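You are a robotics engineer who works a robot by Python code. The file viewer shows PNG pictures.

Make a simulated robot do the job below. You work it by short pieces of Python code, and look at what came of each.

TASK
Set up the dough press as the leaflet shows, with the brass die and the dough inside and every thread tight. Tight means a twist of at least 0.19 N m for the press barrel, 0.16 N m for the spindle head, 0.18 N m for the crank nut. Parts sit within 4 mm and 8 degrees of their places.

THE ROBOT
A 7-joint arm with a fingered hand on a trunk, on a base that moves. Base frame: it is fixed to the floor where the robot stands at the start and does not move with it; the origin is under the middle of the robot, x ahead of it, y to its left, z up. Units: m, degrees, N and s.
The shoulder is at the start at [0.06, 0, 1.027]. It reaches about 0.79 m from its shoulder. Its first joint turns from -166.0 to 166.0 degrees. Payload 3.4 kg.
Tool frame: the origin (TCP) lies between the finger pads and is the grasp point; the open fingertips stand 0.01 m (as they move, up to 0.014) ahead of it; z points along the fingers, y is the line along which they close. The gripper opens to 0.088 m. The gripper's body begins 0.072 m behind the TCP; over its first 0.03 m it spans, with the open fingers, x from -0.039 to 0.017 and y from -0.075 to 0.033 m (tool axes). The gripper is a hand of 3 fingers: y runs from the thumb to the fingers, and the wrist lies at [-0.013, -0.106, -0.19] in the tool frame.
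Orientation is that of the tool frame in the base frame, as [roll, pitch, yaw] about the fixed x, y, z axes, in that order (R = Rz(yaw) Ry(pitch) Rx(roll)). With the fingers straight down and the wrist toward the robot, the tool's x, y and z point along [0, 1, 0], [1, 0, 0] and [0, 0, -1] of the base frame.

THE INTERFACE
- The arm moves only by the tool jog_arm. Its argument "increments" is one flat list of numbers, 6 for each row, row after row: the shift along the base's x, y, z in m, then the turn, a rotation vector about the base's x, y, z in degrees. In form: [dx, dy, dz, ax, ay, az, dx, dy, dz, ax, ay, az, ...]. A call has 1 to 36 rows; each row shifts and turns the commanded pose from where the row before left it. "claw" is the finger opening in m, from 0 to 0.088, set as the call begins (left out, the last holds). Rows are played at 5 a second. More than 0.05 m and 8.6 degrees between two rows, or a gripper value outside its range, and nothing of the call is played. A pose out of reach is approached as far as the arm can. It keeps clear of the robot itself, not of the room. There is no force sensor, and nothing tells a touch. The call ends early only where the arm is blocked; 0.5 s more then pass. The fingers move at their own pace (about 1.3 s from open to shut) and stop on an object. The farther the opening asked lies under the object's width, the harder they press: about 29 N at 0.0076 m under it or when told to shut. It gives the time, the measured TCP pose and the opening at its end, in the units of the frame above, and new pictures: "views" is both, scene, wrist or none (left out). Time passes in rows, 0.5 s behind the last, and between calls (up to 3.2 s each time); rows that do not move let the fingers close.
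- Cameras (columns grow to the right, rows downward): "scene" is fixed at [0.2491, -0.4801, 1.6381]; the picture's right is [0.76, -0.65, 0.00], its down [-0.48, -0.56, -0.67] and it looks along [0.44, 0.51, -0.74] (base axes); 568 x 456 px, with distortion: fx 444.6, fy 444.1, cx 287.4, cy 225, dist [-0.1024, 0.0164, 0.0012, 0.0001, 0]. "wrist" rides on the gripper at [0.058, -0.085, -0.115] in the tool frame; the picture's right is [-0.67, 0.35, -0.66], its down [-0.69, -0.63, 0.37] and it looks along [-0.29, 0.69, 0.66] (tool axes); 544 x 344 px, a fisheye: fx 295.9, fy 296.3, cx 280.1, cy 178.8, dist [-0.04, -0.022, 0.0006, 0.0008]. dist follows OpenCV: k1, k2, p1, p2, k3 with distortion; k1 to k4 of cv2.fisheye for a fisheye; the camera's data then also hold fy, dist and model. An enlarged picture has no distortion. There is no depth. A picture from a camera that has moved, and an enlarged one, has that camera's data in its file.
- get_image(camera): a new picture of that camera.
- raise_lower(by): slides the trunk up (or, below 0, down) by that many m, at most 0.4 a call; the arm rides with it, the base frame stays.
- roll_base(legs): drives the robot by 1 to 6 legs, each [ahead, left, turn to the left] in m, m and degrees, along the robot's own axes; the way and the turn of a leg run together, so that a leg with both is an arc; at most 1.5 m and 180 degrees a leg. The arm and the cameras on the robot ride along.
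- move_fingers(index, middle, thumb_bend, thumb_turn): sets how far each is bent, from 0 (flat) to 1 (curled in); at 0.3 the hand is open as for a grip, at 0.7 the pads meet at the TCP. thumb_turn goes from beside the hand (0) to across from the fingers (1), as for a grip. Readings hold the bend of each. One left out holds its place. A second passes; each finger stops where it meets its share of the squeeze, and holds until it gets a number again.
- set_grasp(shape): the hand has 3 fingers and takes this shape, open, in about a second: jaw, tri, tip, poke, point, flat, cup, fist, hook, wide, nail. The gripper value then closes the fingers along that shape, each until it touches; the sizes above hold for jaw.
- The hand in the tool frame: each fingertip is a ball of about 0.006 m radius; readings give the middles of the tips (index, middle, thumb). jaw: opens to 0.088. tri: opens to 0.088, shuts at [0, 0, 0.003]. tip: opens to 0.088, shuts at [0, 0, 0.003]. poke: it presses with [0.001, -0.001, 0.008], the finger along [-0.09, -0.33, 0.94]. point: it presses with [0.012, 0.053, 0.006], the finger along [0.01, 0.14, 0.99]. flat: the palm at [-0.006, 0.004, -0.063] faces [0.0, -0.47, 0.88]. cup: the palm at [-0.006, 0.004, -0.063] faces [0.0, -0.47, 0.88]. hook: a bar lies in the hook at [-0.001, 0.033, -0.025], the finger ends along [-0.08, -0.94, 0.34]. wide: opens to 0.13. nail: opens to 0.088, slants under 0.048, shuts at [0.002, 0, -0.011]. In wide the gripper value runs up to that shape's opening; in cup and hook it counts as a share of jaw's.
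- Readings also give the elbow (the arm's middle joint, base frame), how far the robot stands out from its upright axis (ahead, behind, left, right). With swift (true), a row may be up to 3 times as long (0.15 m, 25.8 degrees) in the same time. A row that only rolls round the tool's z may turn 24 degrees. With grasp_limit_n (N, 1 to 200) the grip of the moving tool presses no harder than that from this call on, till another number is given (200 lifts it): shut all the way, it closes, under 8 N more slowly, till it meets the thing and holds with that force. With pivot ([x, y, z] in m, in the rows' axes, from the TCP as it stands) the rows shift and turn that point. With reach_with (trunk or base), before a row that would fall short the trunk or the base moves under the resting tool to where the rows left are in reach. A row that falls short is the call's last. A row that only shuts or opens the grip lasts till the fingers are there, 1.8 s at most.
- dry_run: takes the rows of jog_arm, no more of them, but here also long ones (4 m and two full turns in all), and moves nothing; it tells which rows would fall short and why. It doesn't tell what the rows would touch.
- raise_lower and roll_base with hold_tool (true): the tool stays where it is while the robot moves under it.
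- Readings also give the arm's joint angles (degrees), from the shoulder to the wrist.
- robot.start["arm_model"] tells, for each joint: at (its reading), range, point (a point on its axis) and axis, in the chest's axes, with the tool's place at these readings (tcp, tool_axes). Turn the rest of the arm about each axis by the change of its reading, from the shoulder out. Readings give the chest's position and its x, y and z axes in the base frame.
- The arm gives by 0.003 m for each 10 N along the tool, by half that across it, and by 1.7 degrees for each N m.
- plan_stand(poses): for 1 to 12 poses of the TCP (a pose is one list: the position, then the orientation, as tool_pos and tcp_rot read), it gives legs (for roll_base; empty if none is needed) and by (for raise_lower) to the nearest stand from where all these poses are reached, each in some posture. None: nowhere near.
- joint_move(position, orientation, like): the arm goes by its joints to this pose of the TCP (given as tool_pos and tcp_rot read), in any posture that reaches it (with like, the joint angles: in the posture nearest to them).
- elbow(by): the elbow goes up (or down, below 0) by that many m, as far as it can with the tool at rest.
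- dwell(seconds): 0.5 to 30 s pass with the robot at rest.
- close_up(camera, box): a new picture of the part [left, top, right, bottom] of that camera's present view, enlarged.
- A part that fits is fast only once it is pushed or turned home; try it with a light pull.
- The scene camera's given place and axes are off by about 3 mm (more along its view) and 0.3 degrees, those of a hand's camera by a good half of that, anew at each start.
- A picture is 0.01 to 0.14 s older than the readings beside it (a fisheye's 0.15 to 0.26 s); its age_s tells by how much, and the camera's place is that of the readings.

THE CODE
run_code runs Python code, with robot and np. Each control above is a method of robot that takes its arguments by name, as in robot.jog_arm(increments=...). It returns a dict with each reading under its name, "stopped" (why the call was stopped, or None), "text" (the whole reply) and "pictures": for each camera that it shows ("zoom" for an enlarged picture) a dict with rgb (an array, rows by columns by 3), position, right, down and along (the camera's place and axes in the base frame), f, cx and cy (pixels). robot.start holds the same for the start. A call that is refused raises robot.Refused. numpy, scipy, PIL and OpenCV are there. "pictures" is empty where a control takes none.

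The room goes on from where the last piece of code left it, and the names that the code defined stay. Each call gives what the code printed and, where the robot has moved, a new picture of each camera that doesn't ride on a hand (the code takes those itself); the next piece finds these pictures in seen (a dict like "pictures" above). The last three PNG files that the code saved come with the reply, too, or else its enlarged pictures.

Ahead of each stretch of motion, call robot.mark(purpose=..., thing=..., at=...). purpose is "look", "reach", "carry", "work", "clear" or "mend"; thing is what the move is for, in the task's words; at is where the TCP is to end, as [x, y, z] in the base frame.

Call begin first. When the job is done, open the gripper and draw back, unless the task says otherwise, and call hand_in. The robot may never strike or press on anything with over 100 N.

Request:
begin()

```text
The code runs in /workdir/runs/start0.
time: 0.0
tool_pos: [0.2569, -0.2038, 1.0844]
tcp_rot: [179.9, -0.1, 90.0]
width: 0.0875
shape: jaw
bend: [0.3, 0.3, 0.3, 0.97]
fingertips: [[0.0054, 0.049, 0.0026], [-0.0091, 0.0506, 0.0028], [-0.0003, -0.0499, 0.0001]]
joint angles: [62.1, -24.4, -3.8, 121.5, 34.1, 69.6, -74.1]
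elbow: [0.0207, 0.0672, 1.279]
trunk travel left (down, up): [-0.5, 0.09]
robot x, y, heading: [0.0016, 0.0006, 0.2]
stands out: [0.321, 0.245, 0.242, 0.261]
chest position: [-0.0012, 0.0012, 1.0269]
chest axes: [[1.0, 0.0, 0.0008], [0.0, 1.0, -0.0004], [-0.0008, 0.0004, 1.0]]
at 0 s; pictures: scene
```

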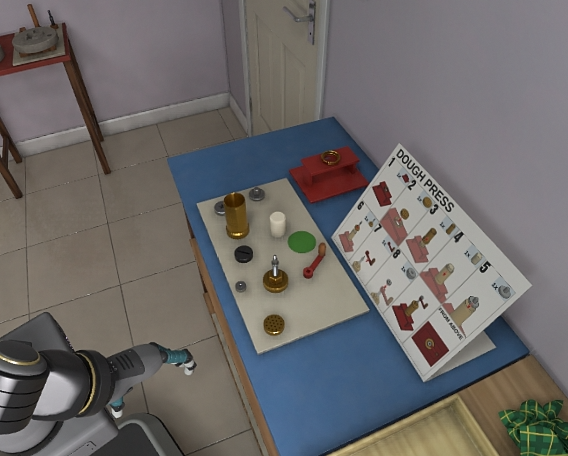

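```python
from PIL import Image
import json
print({k:v for k,v in robot.start.items() if k not in ('pictures','text')})
sp=robot.start['pictures']['scene']
print({k:v for k,v in sp.items() if k!='rgb'})
def cu(box,name,cam='scene'):
    r=robot.close_up(camera=cam,box=box)
    p=r['pictures']['zoom']
    Image.fromarray(p['rgb']).save(name)
    print(name,p['rgb'].shape,{k:v for k,v in p.items() if k!='rgb'})
    return p
z1=cu([325,135,535,385],'a.png')
z2=cu([190,175,370,355],'b.png')
z3=cu([280,135,380,215],'c.png')
```

```text
{'stopped': None, 'time': 0.0, 'tool_pos': [0.2569, -0.2038, 1.0844], 'tcp_rot': [179.9, -0.1, 90.0], 'width': 0.0875, 'shape': 'jaw', 'bend': [0.3, 0.3, 0.3, 0.97], 'fingertips': [[0.0054, 0.049, 0.0026], [-0.0091, 0.0506, 0.0028], [-0.0003, -0.0499, 0.0001]], 'joint angles': [62.1, -24.4, -3.8, 121.5, 34.1, 69.6, -74.1], 'elbow': [0.0207, 0.0672, 1.279], 'trunk travel left (down, up)': [-0.5, 0.09], 'robot x, y, heading': [0.0016, 0.0006, 0.2], 'stands out': [0.321, 0.245, 0.242, 0.261], 'chest position': [-0.0012, 0.0012, 1.0269], 'chest axes': [[1.0, 0.0, 0.0008], [0.0, 1.0, -0.0004], [-0.0008, 0.0004, 1.0]], 'arm_model': {'at': [62.05, -24.4, -3.8, 121.46, 34.1, 69.63, -74.12], 'range': [[-164.0, 164.0], [-84.0, 118.0], [-147.0, 147.0], [2.0, 147.0], [-164.0, 164.0], [-115.0, 115.0], [-172.0, 172.0]], 'point': [[0.0607, -0.0003, -0.1532], [0.0608, -0.0004, 0.0003], [0.0458, 0.0281, 0.0715], [0.0232, 0.0659, 0.2516], [0.0654, -0.0279, 0.2732], [0.1529, -0.2184, 0.247], [0.195, -0.2183, 0.191]], 'axis': [[-0.0008, 0.0004, -1.0], [0.8834, 0.4687, -0.0005], [-0.1928, 0.3645, 0.911], [0.9097, 0.4144, 0.0268], [0.4143, -0.9016, -0.1243], [0.7687, 0.2735, 0.5783], [0.6011, 0.0004, -0.7992]], 'slides': [False, False, False, False, False, False, False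], 'tcp': [0.2586, -0.2056, 0.0571], 'tool_axes': [[-0.0001, 1.0, 0.0005], [1.0, 0.0001, -0.0009], [-0.0009, 0.0005, -1.0]]}}
{'position': array([ 0.2491, -0.4801,  1.6381]), 'right': array([ 0.7572, -0.6532,  0.    ]), 'down': array([-0.4837, -0.5607, -0.6721]), 'along': array([ 0.439 ,  0.5089, -0.7405]), 'f': 444.6, 'cx': 287.4, 'cy': 225.0, 'fy': 444.1, 'dist': array([-1.024e-01,  1.640e-02,  1.200e-03,  1.000e-04,  0.000e+00]), 'model': 'radial', 'age_s': 0.045}
a.png (453, 568, 3) {'position': array([ 0.2491, -0.4801,  1.6381]), 'right': array([ 0.7572, -0.6532,  0.    ]), 'down': array([-0.4837, -0.5607, -0.6721]), 'along': array([ 0.439 ,  0.5089, -0.7405]), 'f': 771.7, 'cx': 26.5, 'cy': 162.6, 'age_s': 0.045}
b.png (453, 568, 3) {'position': array([ 0.2491, -0.4801,  1.6381]), 'right': array([ 0.7572, -0.6532,  0.    ]), 'down': array([-0.4837, -0.5607, -0.6721]), 'along': array([ 0.439 ,  0.5089, -0.7405]), 'f': 1105.8, 'cx': 302.6, 'cy': 125.2, 'age_s': 0.045}
c.png (453, 568, 3) {'position': array([ 0.2491, -0.4801,  1.6381]), 'right': array([ 0.7572, -0.6532,  0.    ]), 'down': array([-0.4837, -0.5607, -0.6721]), 'along': array([ 0.439 ,  0.5089, -0.7405]), 'f': 2486.4, 'cx': 43.3, 'cy': 508.8, 'age_s': 0.045}
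at 0 s; pictures: a.png, b.png, c.png
```

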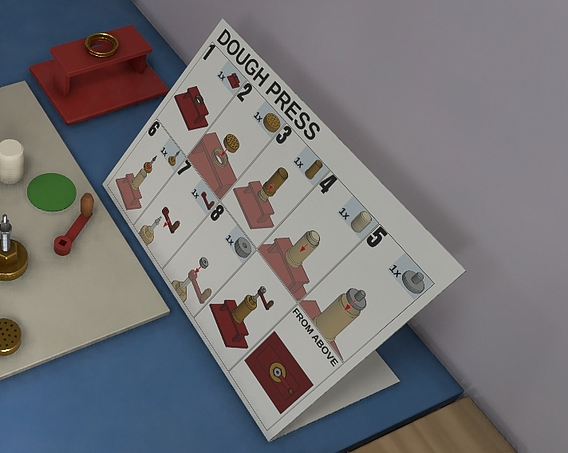

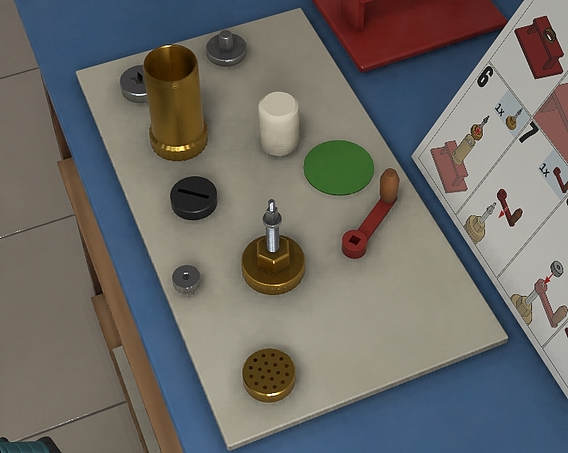

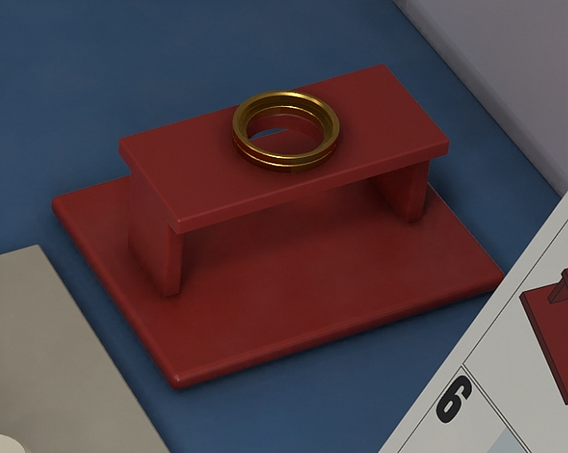

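```python
import cv2
def ray(p,u,v):
    """unit ray in base frame for pixel (u,v) in picture p"""
    if 'dist' in p and p.get('dist') is not None:
        K=np.array([[p['f'],0,p['cx']],[0,p.get('fy',p['f']),p['cy']],[0,0,1.]])
        pts=np.array([[[u,v]]],float)
        if 'fish' in str(p.get('model')):
            n=cv2.fisheye.undistortPoints(pts,K,np.array(p['dist'],float)[:4])[0,0]
        else:
            n=cv2.undistortPoints(pts,K,np.array(p['dist'],float))[0,0]
    else:
        n=[(u-p['cx'])/p['f'],(v-p['cy'])/p['f']]
    d=n[0]*np.array(p['right'])+n[1]*np.array(p['down'])+np.array(p['along'])
    return d/np.linalg.norm(d)
def onz(p,u,v,z):
    d=ray(p,u,v);o=np.array(p['position']);return o+d*(z-o[2])/d[2]
def proj(p,X):
    X=np.atleast_2d(np.array(X,float))-np.array(p['position'])
    C=np.stack([X@np.array(p['right']),X@np.array(p['down']),X@np.array(p['along'])],1)
    if 'dist' in p and p.get('dist') is not None:
        K=np.array([[p['f'],0,p['cx']],[0,p.get('fy',p['f']),p['cy']],[0,0,1.]])
        if 'fish' in str(p.get('model')):
            r=np.hypot(C[:,0],C[:,1]);th=np.arctan2(r,C[:,2]);k=p['dist']
            td=th*(1+k[0]*th**2+k[1]*th**4+k[2]*th**6+k[3]*th**8)
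            s=td/np.maximum(r,1e-12)
            return np.stack([K[0,0]*C[:,0]*s+K[0,2],K[1,1]*C[:,1]*s+K[1,2]],1)
        uv,_=cv2.projectPoints(C,np.zeros(3),np.zeros(3),K,np.array(p['dist'],float))
        return uv[:,0]
    return np.stack([p['f']*C[:,0]/C[:,2]+p['cx'],p['f']*C[:,1]/C[:,2]+p['cy']],1)
# leaflet corners in z1
cs=[(222,18),(467,271),(270,441),(103,184)]
N=[np.array([(u-z1['cx'])/z1['f'],(v-z1['cy'])/z1['f']]) for u,v in cs]
W,H=1700,1200
Hm=cv2.getPerspectiveTransform(np.float32(N),np.float32([[0,0],[W,0],[W,H],[0,H]]))
acc=np.zeros((H,W,3));wt=np.zeros((H,W))
for x in range(325,520,55):
    for y in range(135,380,45):
        r=robot.close_up(camera='scene',box=[x,y,min(x+80,568),y+64]);p=r['pictures']['zoom']
        Ki=np.linalg.inv(np.array([[p['f'],0,p['cx']],[0,p['f'],p['cy']],[0,0,1.]]))
        M=Hm@Ki
        im=cv2.warpPerspective(p['rgb'],M,(W,H),flags=cv2.INTER_CUBIC)
        m=np.zeros(p['rgb'].shape[:2],np.float32);m[5:-5,5:-5]=1
        m=cv2.warpPerspective(m,M,(W,H))
        acc+=im*m[...,None];wt+=m
L=(acc/np.maximum(wt,1e-6)[...,None]).clip(0,255).astype(np.uint8)
Image.fromarray(L).save('leaf.png')
```

```text
at 0 s; pictures: leaf.png
```

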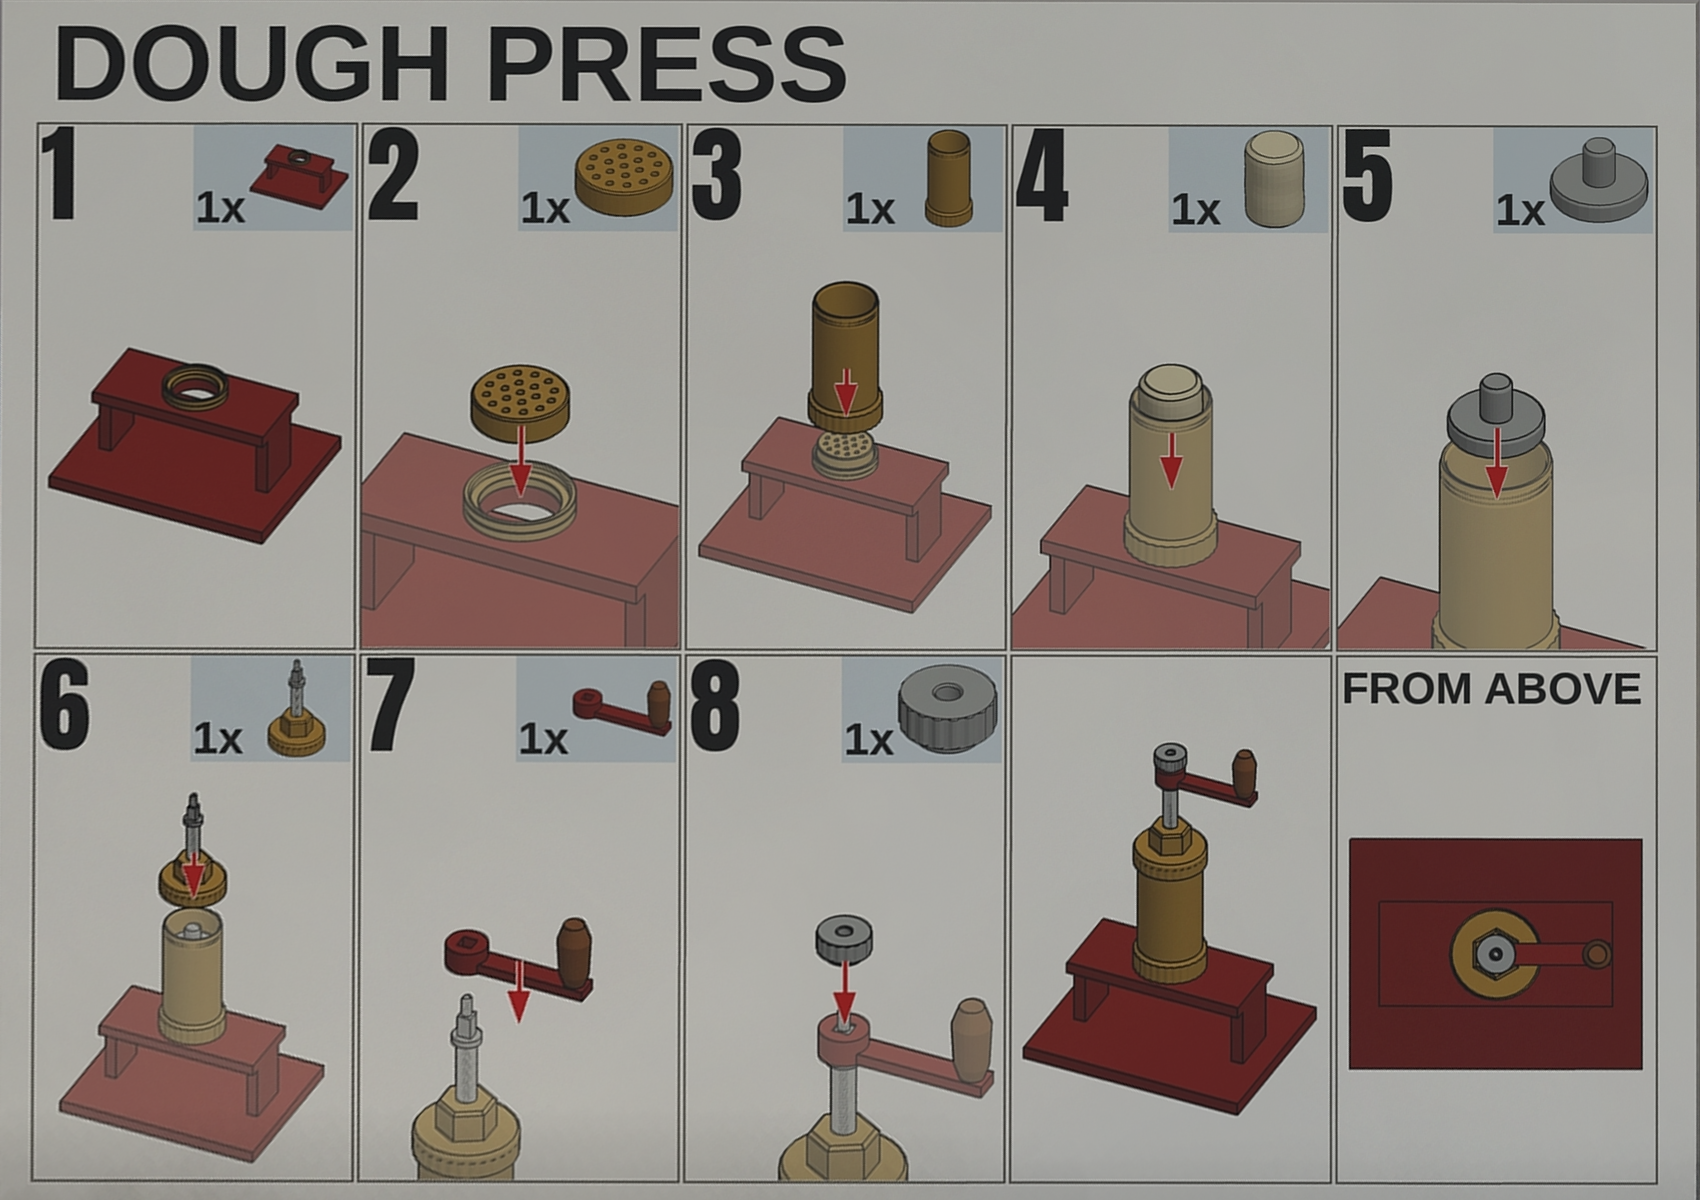

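```python
zA=cu([205,180,295,252],'a.png')
zB=cu([228,238,318,310],'b.png')
zC=cu([240,275,330,347],'c.png')
```

```text
a.png (453, 568, 3) {'position': array([ 0.2491, -0.4801,  1.6381]), 'right': array([ 0.7572, -0.6532,  0.    ]), 'down': array([-0.4837, -0.5607, -0.6721]), 'along': array([ 0.439 ,  0.5089, -0.7405]), 'f': 2783.6, 'cx': 519.3, 'cy': 283.3, 'age_s': 0.045}
b.png (453, 568, 3) {'position': array([ 0.2491, -0.4801,  1.6381]), 'right': array([ 0.7572, -0.6532,  0.    ]), 'down': array([-0.4837, -0.5607, -0.6721]), 'along': array([ 0.439 ,  0.5089, -0.7405]), 'f': 2776.8, 'cx': 374.3, 'cy': -81.2, 'age_s': 0.045}
c.png (453, 568, 3) {'position': array([ 0.2491, -0.4801,  1.6381]), 'right': array([ 0.7572, -0.6532,  0.    ]), 'down': array([-0.4837, -0.5607, -0.6721]), 'along': array([ 0.439 ,  0.5089, -0.7405]), 'f': 2760.0, 'cx': 299.2, 'cy': -311.3, 'age_s': 0.045}
at 0 s; pictures: a.png, b.png, c.png
```

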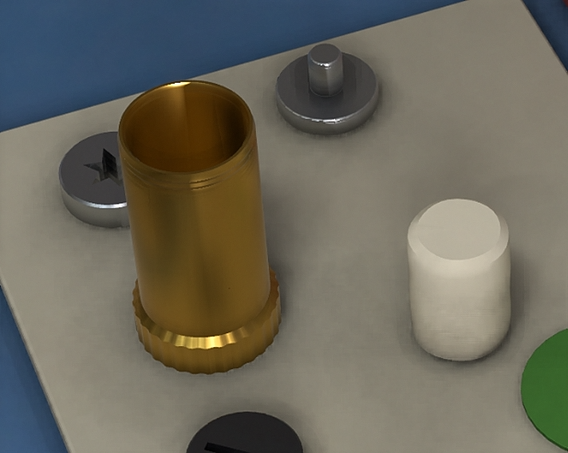

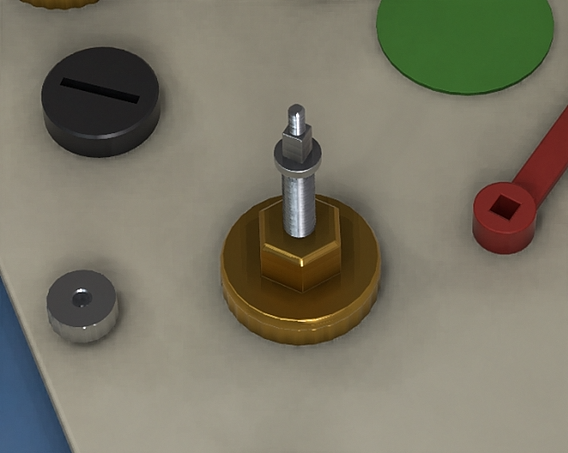

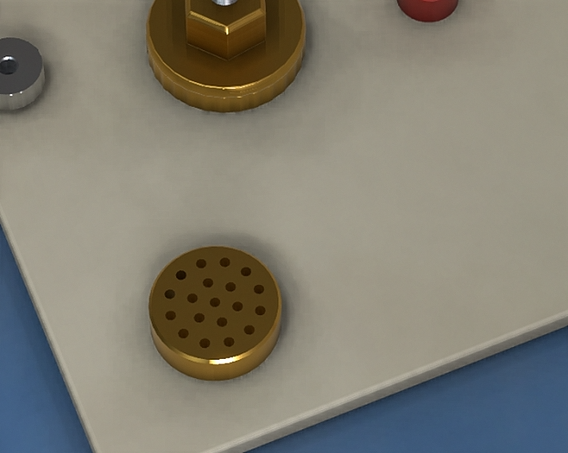

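```python
r=robot.get_image(camera='wrist');w0=r['pictures']['wrist']
print({k:v for k,v in w0.items() if k!='rgb'})
Image.fromarray(w0['rgb']).resize((1088,688),Image.LANCZOS).save('a.png')
Image.fromarray(L[650:1190,30:1010]).resize((1960,1080),Image.LANCZOS).save('b.png')
Image.fromarray(L[650:1190,1000:1690]).resize((1380,1080),Image.LANCZOS).save('c.png')
```

```text
{'position': array([ 0.1719, -0.1452,  1.1996]), 'right': array([ 0.3478, -0.669 ,  0.6568]), 'down': array([-0.628 , -0.6864, -0.3666]), 'along': array([ 0.6962, -0.285 , -0.6589]), 'f': 295.9, 'cx': 280.1, 'cy': 178.8, 'fy': 296.3, 'dist': array([-0.04  , -0.022 ,  0.0006,  0.0008]), 'model': 'fisheye', 'age_s': 0.196}
at 0 s; pictures: a.png, b.png, c.png
```

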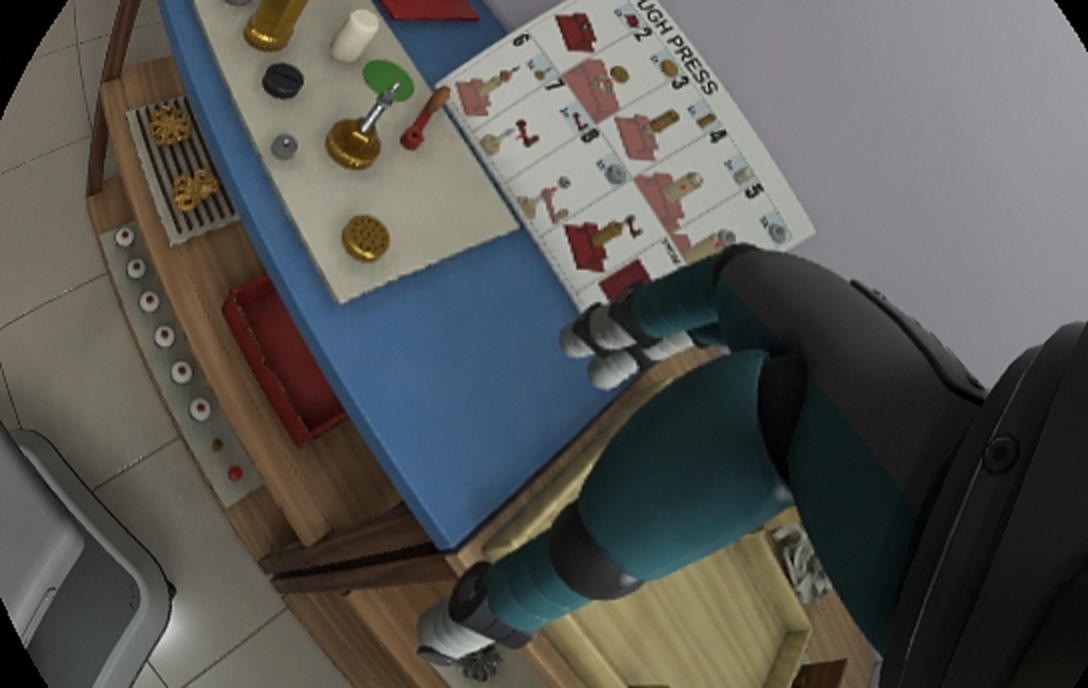

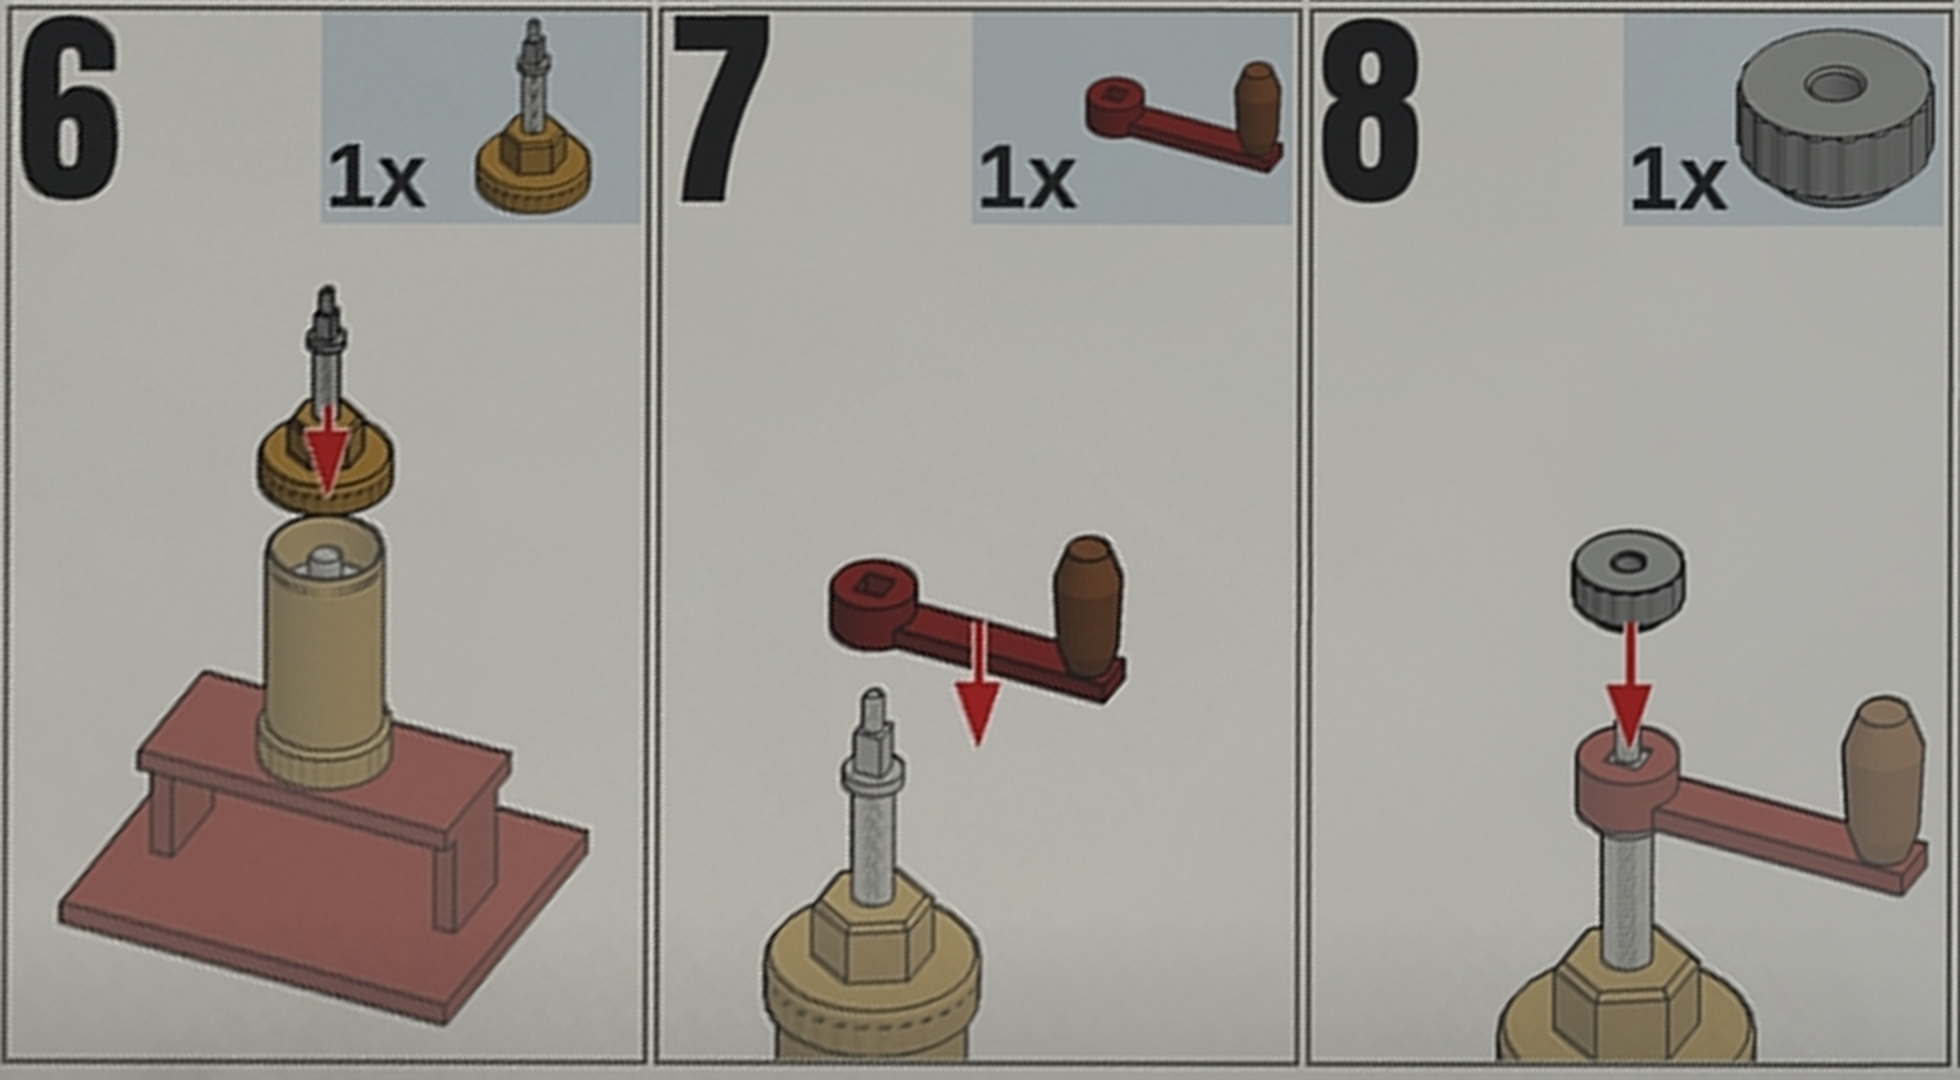

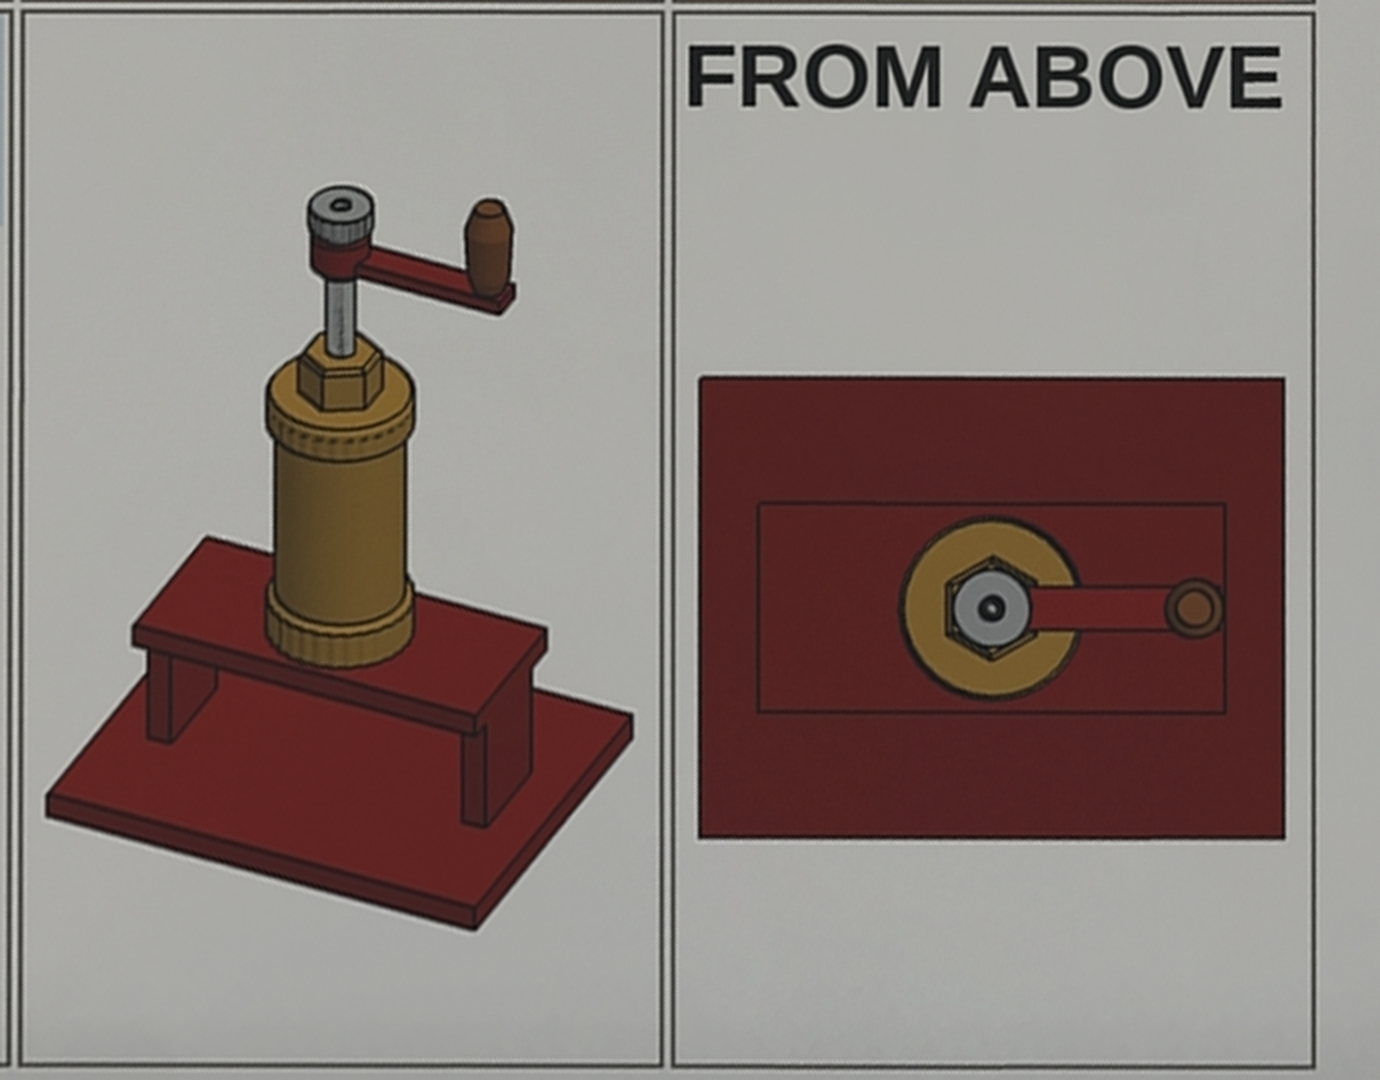

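```python
wA=cu([130,60,270,160],'a.png','wrist')
wB=cu([110,0,250,90],'b.png','wrist')
def tri(*obs):
    A=np.zeros((3,3));b=np.zeros(3);R=[]
    for p,u,v in obs:
        d=ray(p,u,v);o=np.array(p['position']);M=np.eye(3)-np.outer(d,d);A+=M;b+=M@o;R.append((M,o))
    X=np.linalg.solve(A,b)
    return X.round(4),[round(float(np.linalg.norm(M@(X-o))),4) for M,o in R]
```

```text
a.png (544, 544, 3) {'position': array([ 0.1719, -0.1452,  1.1996]), 'right': array([ 0.3478, -0.669 ,  0.6568]), 'down': array([-0.628 , -0.6864, -0.3666]), 'along': array([ 0.6962, -0.285 , -0.6589]), 'f': 944.8, 'cx': 576.0, 'cy': 529.5, 'age_s': 0.196}
b.png (544, 544, 3) {'position': array([ 0.1719, -0.1452,  1.1996]), 'right': array([ 0.3478, -0.669 ,  0.6568]), 'down': array([-0.628 , -0.6864, -0.3666]), 'along': array([ 0.6962, -0.285 , -0.6589]), 'f': 763.7, 'cx': 624.6, 'cy': 718.6, 'age_s': 0.196}
at 0 s; pictures: a.png, b.png
```

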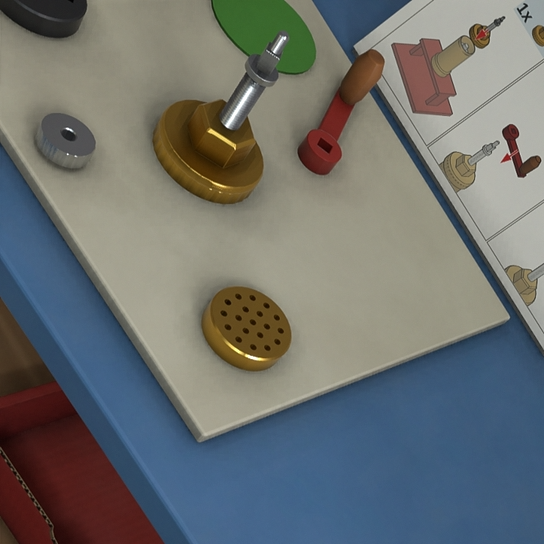

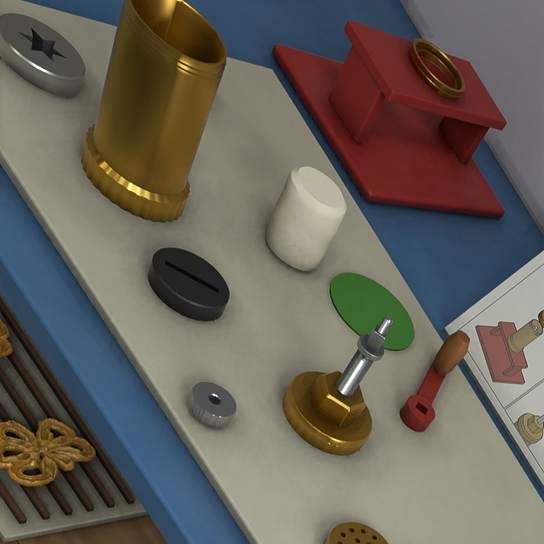

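```python
print('die top',tri((zC,215,302),(wA,252.5,322)))
print('nut top',tri((zB,81,297),(wA,68,134)))
print('spindle tip',tri((zB,296.5,108),(wA,283,36)))
print('crank hole',tri((zB,504.5,207),(wA,325,146)))
print('dough top',tri((zA,459,229),(wB,320,187)))
print('ring top',tri((z3,286,124),(wB,439,66)))
print('black',tri((zB,100,90),(wB,192,276)))
print('green',tri((z2,339,167),(wB,372,310)))
print('tray corner',tri((z2,229,446),(wA,200,439)))
print('tray corner2',tri((z2,508,339),(wA,509,319)))
print('stand top corners',tri((z3,177,221),(wB,400,112)),tri((z3,449,141),(wB,506,125)),tri((z3,120,140),(wB,349,22)))
print('stand base corners',tri((z3,177,381),(wB,368,199)),tri((z3,53,200),(wB,275,45)))
print('knob',tri((z2,390,173),(wA,374,56)))
```

```text
die top (array([ 0.5436, -0.0944,  0.7843]), [0.0022, 0.0022])
nut top (array([0.5498, 0.0336, 0.7814]), [0.0024, 0.0024])
spindle tip (array([ 0.624 , -0.005 ,  0.8701]), [0.0022, 0.0022])
crank hole (array([ 0.6953, -0.0393,  0.7839]), [0.002, 0.002])
dough top (array([0.7306, 0.114 , 0.8265]), [0.0013, 0.0013])
ring top (array([0.9826, 0.1831, 0.8433]), [0.0008, 0.0008])
black (array([0.6151, 0.1087, 0.7806]), [0.0018, 0.0018])
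green (array([0.7549, 0.0484, 0.768 ]), [0.0009, 0.0009])
tray corner (array([ 0.4783, -0.1196,  0.7653]), [0.0036, 0.0036])
tray corner2 (array([ 0.7334, -0.2027,  0.7691]), [0.0014, 0.0014])
stand top corners (array([0.8956, 0.1637, 0.8332]), [0.0081, 0.0081]) (array([1.0449, 0.128 , 0.8327]), [0.0012, 0.0012]) (array([0.9194, 0.2366, 0.8332]), [0.0012, 0.0012])
stand base corners (array([0.8743, 0.1407, 0.7616]), [0.0026, 0.0026]) (array([0.9141, 0.282 , 0.7673]), [0.001, 0.001])
knob (array([ 0.7606, -0.0174,  0.8135]), [0.0011, 0.0011])
at 0 s; pictures: none, as the robot has not moved
```

```python
for n,(u,v) in dict(FL=(167.5,157),BL=(333,117),BR=(529,353),F2=(276,452),F3=(215,290)).items(): print(n,onz(sp,u,v,0.76).round(3))
for n,(u,v) in dict(wallcorner=(229,106),wallL=(105,137),doorR=(250,135),leg1=(107,173),leg2=(19,197)).items(): print(n,onz(sp,u,v,0.0).round(3))
# top-down ortho views
def ortho(p,z,x0,x1,y0,y1,res):
    xs=np.arange(x1,x0,-res);ys=np.arange(y1,y0,-res)
    Y,X=np.meshgrid(ys,xs)
    uv=proj(p,np.stack([X.ravel(),Y.ravel(),np.full(X.size,z)],1)).reshape(*X.shape,2).astype(np.float32)
    return cv2.remap(p['rgb'],uv[...,0],uv[...,1],cv2.INTER_CUBIC)
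o=ortho(sp,0.76,0.0,1.3,-0.7,0.7,0.0015)
Image.fromarray(o).save('a.png')
q=cu([0,230,300,456],'b.png')
q=cu([50,180,250,344],'c.png','wrist')
```

```text
FL [0.673 0.587 0.76 ]
BL [1.219 0.403 0.76 ]
BR [ 0.923 -0.506  0.76 ]
F2 [ 0.382 -0.294  0.76 ]
F3 [0.504 0.078 0.76 ]
wallcorner [1.626 1.712 0.   ]
wallL [0.844 1.951 0.   ]
doorR [1.534 1.361 0.   ]
leg1 [0.705 1.619 0.   ]
leg2 [0.239 1.77  0.   ]
b.png (453, 568, 3) {'position': array([ 0.2491, -0.4801,  1.6381]), 'right': array([ 0.7572, -0.6532,  0.    ]), 'down': array([-0.4837, -0.5607, -0.6721]), 'along': array([ 0.439 ,  0.5089, -0.7405]), 'f': 784.4, 'cx': 545.0, 'cy': 10.8, 'age_s': 0.045}
c.png (544, 544, 3) {'position': array([ 0.1719, -0.1452,  1.1996]), 'right': array([ 0.3478, -0.669 ,  0.6568]), 'down': array([-0.628 , -0.6864, -0.3666]), 'along': array([ 0.6962, -0.285 , -0.6589]), 'f': 442.8, 'cx': 589.0, 'cy': 59.6, 'age_s': 0.196}
at 0 s; pictures: a.png, b.png, c.png
```

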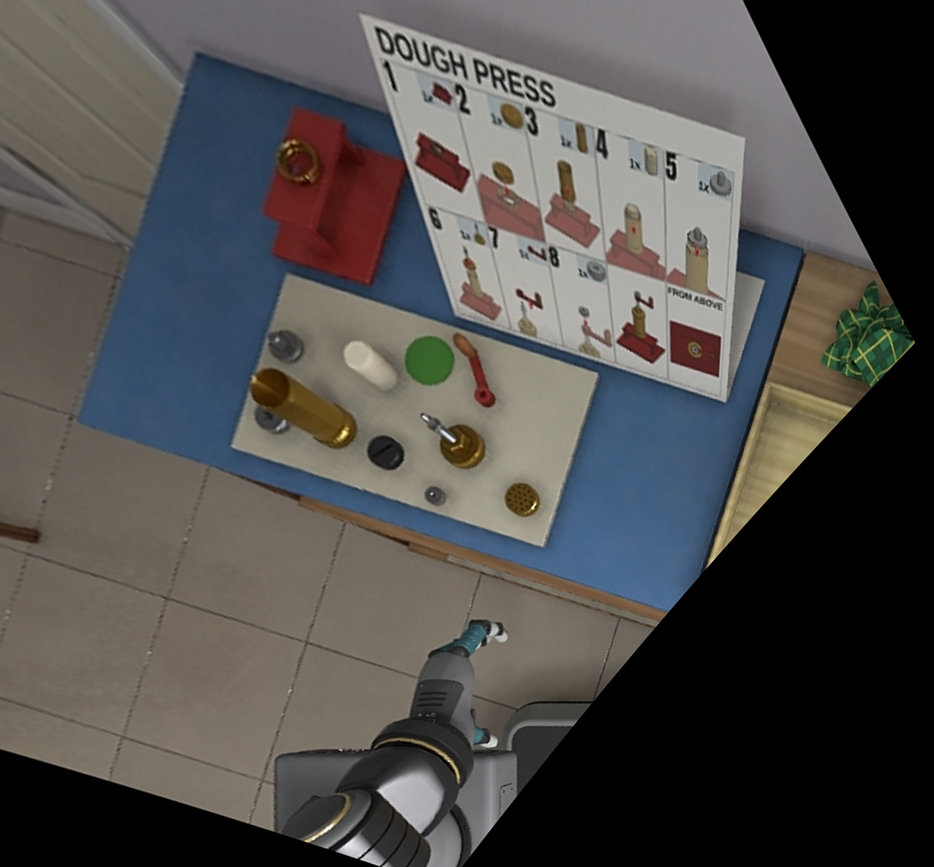

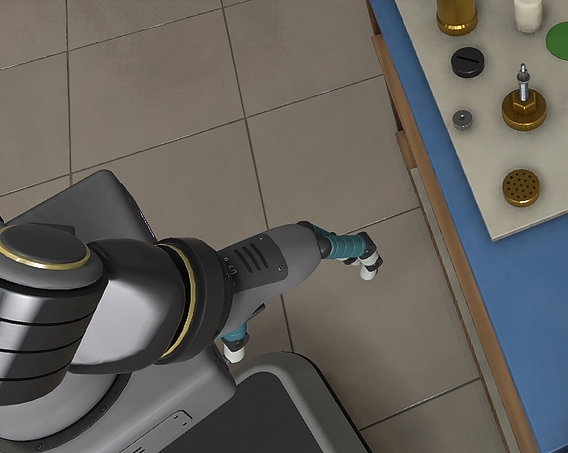

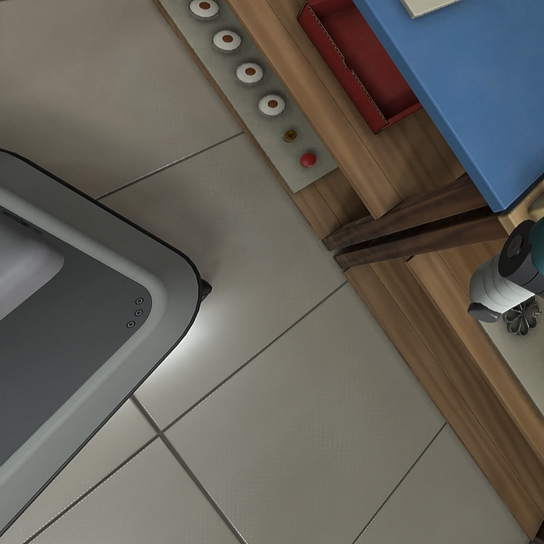

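```python
qs=cu([180,220,300,340],'a.png')
qw=cu([30,20,190,180],'b.png','wrist')
from scipy.spatial.transform import Rotation as Rot
am=robot.start['arm_model']
Q0=np.array(am['at']);PT=np.array(am['point']);AX=np.array(am['axis']);AX/=np.linalg.norm(AX,axis=1)[:,None]
RNG=np.array(am['range'])
T0=np.eye(4);T0[:3,:3]=np.array(am['tool_axes']).T;T0[:3,3]=am['tcp']
def rodr(a,t):
    K=np.array([[0,-a[2],a[1]],[a[2],0,-a[0]],[-a[1],a[0],0]]);return np.eye(3)+np.sin(t)*K+(1-np.cos(t))*K@K
def fk(q,allj=False):
    T=np.eye(4);P=[];A=[]
    for i in range(7):
        P.append(T[:3,:3]@PT[i]+T[:3,3]);A.append(T[:3,:3]@AX[i])
        R=rodr(AX[i],np.radians(q[i]-Q0[i]));M=np.eye(4);M[:3,:3]=R;M[:3,3]=PT[i]-R@PT[i];T=T@M
    T=T@T0
    return (T,np.array(P),np.array(A)) if allj else T
for q4 in (2,10,20,30,45,60):
    q=Q0.copy();q[3]=q4;T,P,A=fk(q,True);print(q4,np.linalg.norm(P[5]-P[1]).round(4))
T,P,A=fk(np.zeros(7),True);print(P.round(3),A.round(2),T.round(3))
```

```text
a.png (453, 568, 3) {'position': array([ 0.2491, -0.4801,  1.6381]), 'right': array([ 0.7572, -0.6532,  0.    ]), 'down': array([-0.4837, -0.5607, -0.6721]), 'along': array([ 0.439 ,  0.5089, -0.7405]), 'f': 1657.7, 'cx': 462.9, 'cy': 18.6, 'age_s': 0.045}
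b.png (544, 544, 3) {'position': array([ 0.1719, -0.1452,  1.1996]), 'right': array([ 0.3478, -0.669 ,  0.6568]), 'down': array([-0.628 , -0.6864, -0.3666]), 'along': array([ 0.6962, -0.285 , -0.6589]), 'f': 428.5, 'cx': 679.0, 'cy': 485.8, 'age_s': 0.196}
2 0.5721
10 0.5748
20 0.5743
30 0.5694
45 0.5541
60 0.5294
[[ 0.061 -0.    -0.153]
 [ 0.061 -0.     0.   ]
 [ 0.061 -0.     0.078]
 [ 0.095 -0.001  0.261]
 [ 0.061 -0.     0.36 ]
 [ 0.061 -0.001  0.571]
 [ 0.061 -0.001  0.641]] [[-0.  0. -1.]
 [ 0.  1.  0.]
 [ 0. -0.  1.]
 [-0.  1.  0.]
 [ 0. -0.  1.]
 [-0.  1.  0.]
 [ 0. -0.  1.]] [[-0.    -0.798  0.602  0.091]
 [ 1.    -0.    -0.     0.012]
 [ 0.     0.602  0.798  0.787]
 [ 0.     0.     0.     1.   ]]
at 0 s; pictures: a.png, b.png
```

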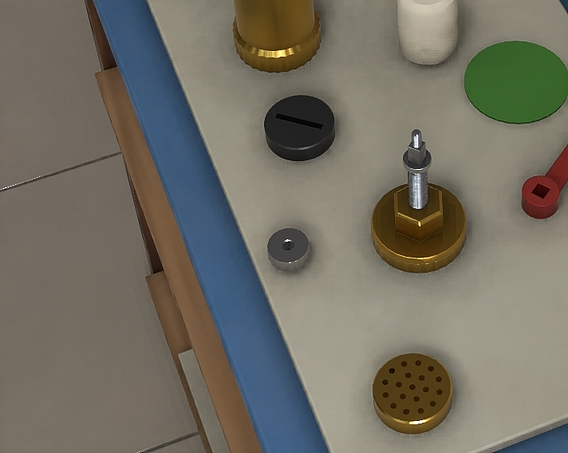

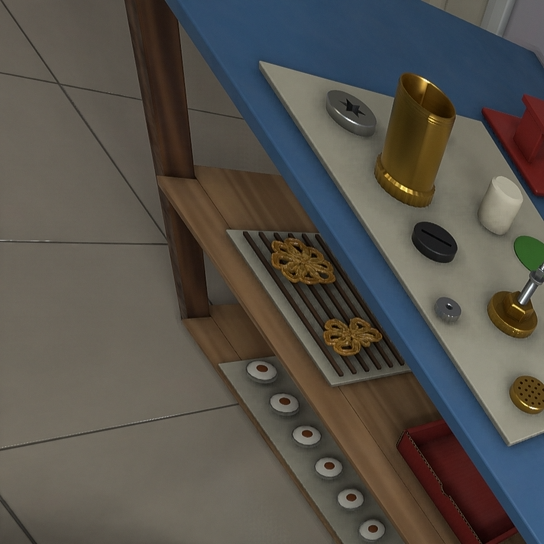

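```python
TH=np.radians(-18.3)
nU=np.array([np.cos(TH),np.sin(TH),0]);nV=np.array([-np.sin(TH),np.cos(TH),0])
def uvz(X): X=np.array(X);return np.array([X@nU,X@nV,X[2]]).round(4)
for n,o in dict(mid=((qs,95,74),(qw,157,176)),low=((qs,146,277),(qw,181,320)),strip=((qs,178,353),(qw,219,364))).items():
    X,e=tri(*o);print(n,X,e,uvz(X))
for n,(u,v) in dict(FL=(167.5,157),BL=(333,117),BR=(529,353),F2=(276,452)).items(): print(n,uvz(onz(sp,u,v,0.76)))
# leaflet corners
print('leaf', [uvz(tri((z1,a,b),(w0,c/2,d/2))[0]) for a,b,c,d in [(103,184,436,84),(467,271,815,232)]])
parts=dict(die=onz(zC,215,302,0.783),nut=onz(zB,81,297,0.781),head=onz(zB,296.5,108,0.87),crank=onz(zB,504.5,207,0.783),dough=onz(zA,459,229,0.8265),piston=onz(zA,324,55,0.797),barrel=onz(zA,188,126,0.88),ring=onz(z3,286,124,0.843))
for k,v in parts.items(): print(k,v.round(4),uvz(v))
```

```text
mid [0.6655 0.5547 0.3901] [0.0031, 0.0031] [0.4577 0.7356 0.3901]
low [0.6632 0.5531 0.0302] [0.0053, 0.0053] [0.456  0.7334 0.0302]
strip [0.6244 0.4233 0.0706] [0.0053, 0.0053] [0.4599 0.5979 0.0706]
FL [0.4549 0.7692 0.76  ]
BL [1.0308 0.7651 0.76  ]
BR [ 1.0348 -0.1909  0.76  ]
F2 [ 0.4549 -0.1588  0.76  ]
leaf [array([0.7782, 0.2686, 0.7668]), array([ 0.934 , -0.1523,  1.0253])]
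die [ 0.5455 -0.0917  0.783 ] [0.5467 0.0843 0.783 ]
nut [0.5511 0.0365 0.781 ] [0.5117 0.2077 0.781 ]
head [ 0.625  -0.0024  0.87  ] [0.5942 0.194  0.87  ]
crank [ 0.6969 -0.0368  0.783 ] [0.6732 0.1839 0.783 ]
dough [0.7311 0.1157 0.8265] [0.6578 0.3394 0.8265]
piston [0.7713 0.2571 0.797 ] [0.6516 0.4863 0.797 ]
barrel [0.6551 0.1871 0.88  ] [0.5632 0.3834 0.88  ]
ring [0.9833 0.1844 0.843 ] [0.8757 0.4838 0.843 ]
at 0 s; pictures: none, as the robot has not moved
```

```python
qs=cu([100,400,220,456],'a.png')
qw=cu([0,200,120,320],'b.png','wrist')
ring=parts['ring']
for rng in (0,30,40,45,50,60):
    poses=[[*ring[:2],z,180,0,71.7+a] for z in (0.93,1.05) for a in (-rng,rng)]+[[*parts['die'][:2],0.776,180,0,40],[*parts['barrel'][:2],0.86,180,0,80]]
    try:
        r=robot.plan_stand(poses=poses);print(rng,r['text'])
    except Exception as e: print(rng,e)
```

```text
a.png (453, 568, 3) {'position': array([ 0.2491, -0.4801,  1.6381]), 'right': array([ 0.7572, -0.6532,  0.    ]), 'down': array([-0.4837, -0.5607, -0.6721]), 'along': array([ 0.439 ,  0.5089, -0.7405]), 'f': 1977.3, 'cx': 872.9, 'cy': -661.8, 'age_s': 0.045}
b.png (544, 544, 3) {'position': array([ 0.1719, -0.1452,  1.1996]), 'right': array([ 0.3478, -0.669 ,  0.6568]), 'down': array([-0.628 , -0.6864, -0.3666]), 'along': array([ 0.6962, -0.285 , -0.6589]), 'f': 263.7, 'cx': 565.2, 'cy': -21.6, 'age_s': 0.196}
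0 legs: None
by: None
30 legs: None
by: None
40 legs: None
by: None
45 legs: None
by: None
50 legs: None
by: None
60 legs: None
by: None
at 0 s; pictures: scene, a.png, b.png
```

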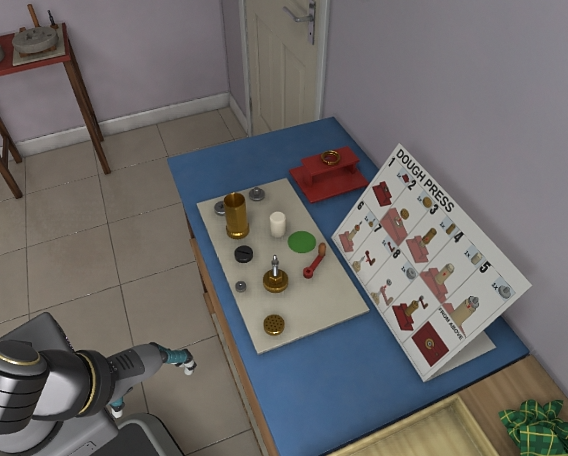

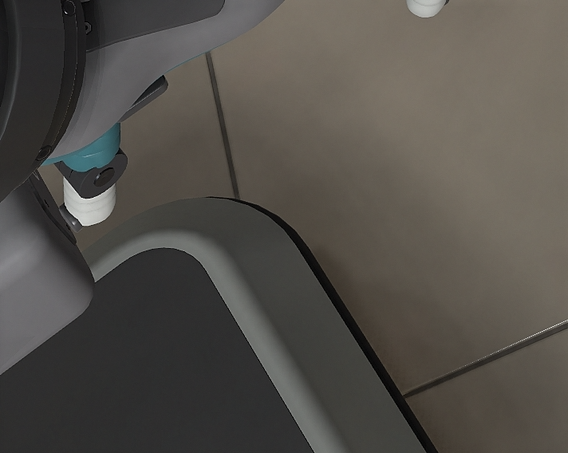

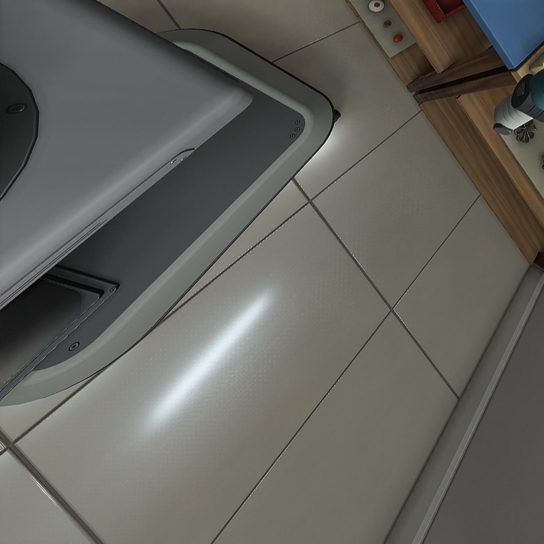

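```python
for z in (0.05,0.1,0.15,0.2,0.25,0.3):
    print(z,onz(qs,310,255,z).round(3),onz(qs,436,450,z).round(3),'|',onz(qw,240,45,z).round(3),onz(qw,315,90,z).round(3),'side',onz(qw,295,178,z).round(3),onz(qw,160,322,z).round(3), 'left',onz(qs,100,245,z).round(3),'rear',onz(qw,0,405,z).round(3))
for name,poses in dict(one=[[*ring[:2],0.93,180,0,71.7]],two=[[*ring[:2],z,180,0,71.7] for z in (0.86,1.05)],
   rng=[[*ring[:2],z,180,0,71.7+a] for z in (0.93,1.05) for a in (-40,40)],
   withdie=[[*ring[:2],0.86,180,0,71.7],[*parts['die'][:2],0.776,180,0,40]],
   withbarrel=[[*ring[:2],0.93,180,0,71.7],[*parts['barrel'][:2],0.86,180,0,71.7]],
   ).items():
    r=robot.plan_stand(poses=poses);print(name,r['text'])
```

```text
0.05 [0.248 0.176 0.05 ] [ 0.249 -0.     0.05 ] | [0.252 0.125 0.05 ] [ 0.252 -0.098  0.05 ] side [ 0.075 -0.23   0.05 ] [-0.18  -0.226  0.05 ] left [0.13  0.288 0.05 ] rear [-0.289 -0.129  0.05 ]
0.1 [0.248 0.156 0.1  ] [ 0.249 -0.015  0.1  ] | [0.248 0.113 0.1  ] [ 0.249 -0.1    0.1  ] side [ 0.079 -0.227  0.1  ] [-0.165 -0.223  0.1  ] left [0.134 0.264 0.1  ] rear [-0.268 -0.129  0.1  ]
0.15 [0.248 0.135 0.15 ] [ 0.249 -0.03   0.15 ] | [0.245 0.101 0.15 ] [ 0.245 -0.102  0.15 ] side [ 0.084 -0.223  0.15 ] [-0.149 -0.219  0.15 ] left [0.137 0.239 0.15 ] rear [-0.248 -0.13   0.15 ]
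0.2 [0.248 0.114 0.2  ] [ 0.249 -0.046  0.2  ] | [0.241 0.09  0.2  ] [ 0.242 -0.104  0.2  ] side [ 0.088 -0.219  0.2  ] [-0.134 -0.216  0.2  ] left [0.141 0.215 0.2  ] rear [-0.228 -0.131  0.2  ]
0.25 [0.248 0.094 0.25 ] [ 0.249 -0.061  0.25 ] | [0.238 0.078 0.25 ] [ 0.238 -0.106  0.25 ] side [ 0.092 -0.215  0.25 ] [-0.119 -0.212  0.25 ] left [0.145 0.191 0.25 ] rear [-0.208 -0.131  0.25 ]
0.3 [0.248 0.073 0.3  ] [ 0.249 -0.076  0.3  ] | [0.235 0.066 0.3  ] [ 0.235 -0.108  0.3  ] side [ 0.096 -0.212  0.3  ] [-0.103 -0.209  0.3  ] left [0.149 0.167 0.3  ] rear [-0.188 -0.132  0.3  ]
one legs: [[0.9, 0.75, 0.0], [0.0, 0.0, -15.0]]
by: 0.0
two legs: None
by: None
rng legs: None
by: None
withdie legs: [[0.3, 0.375, 0.0], [0.0, 0.0, -15.0]]
by: 0.0
withbarrel legs: None
by: None
at 0 s; pictures: scene
```

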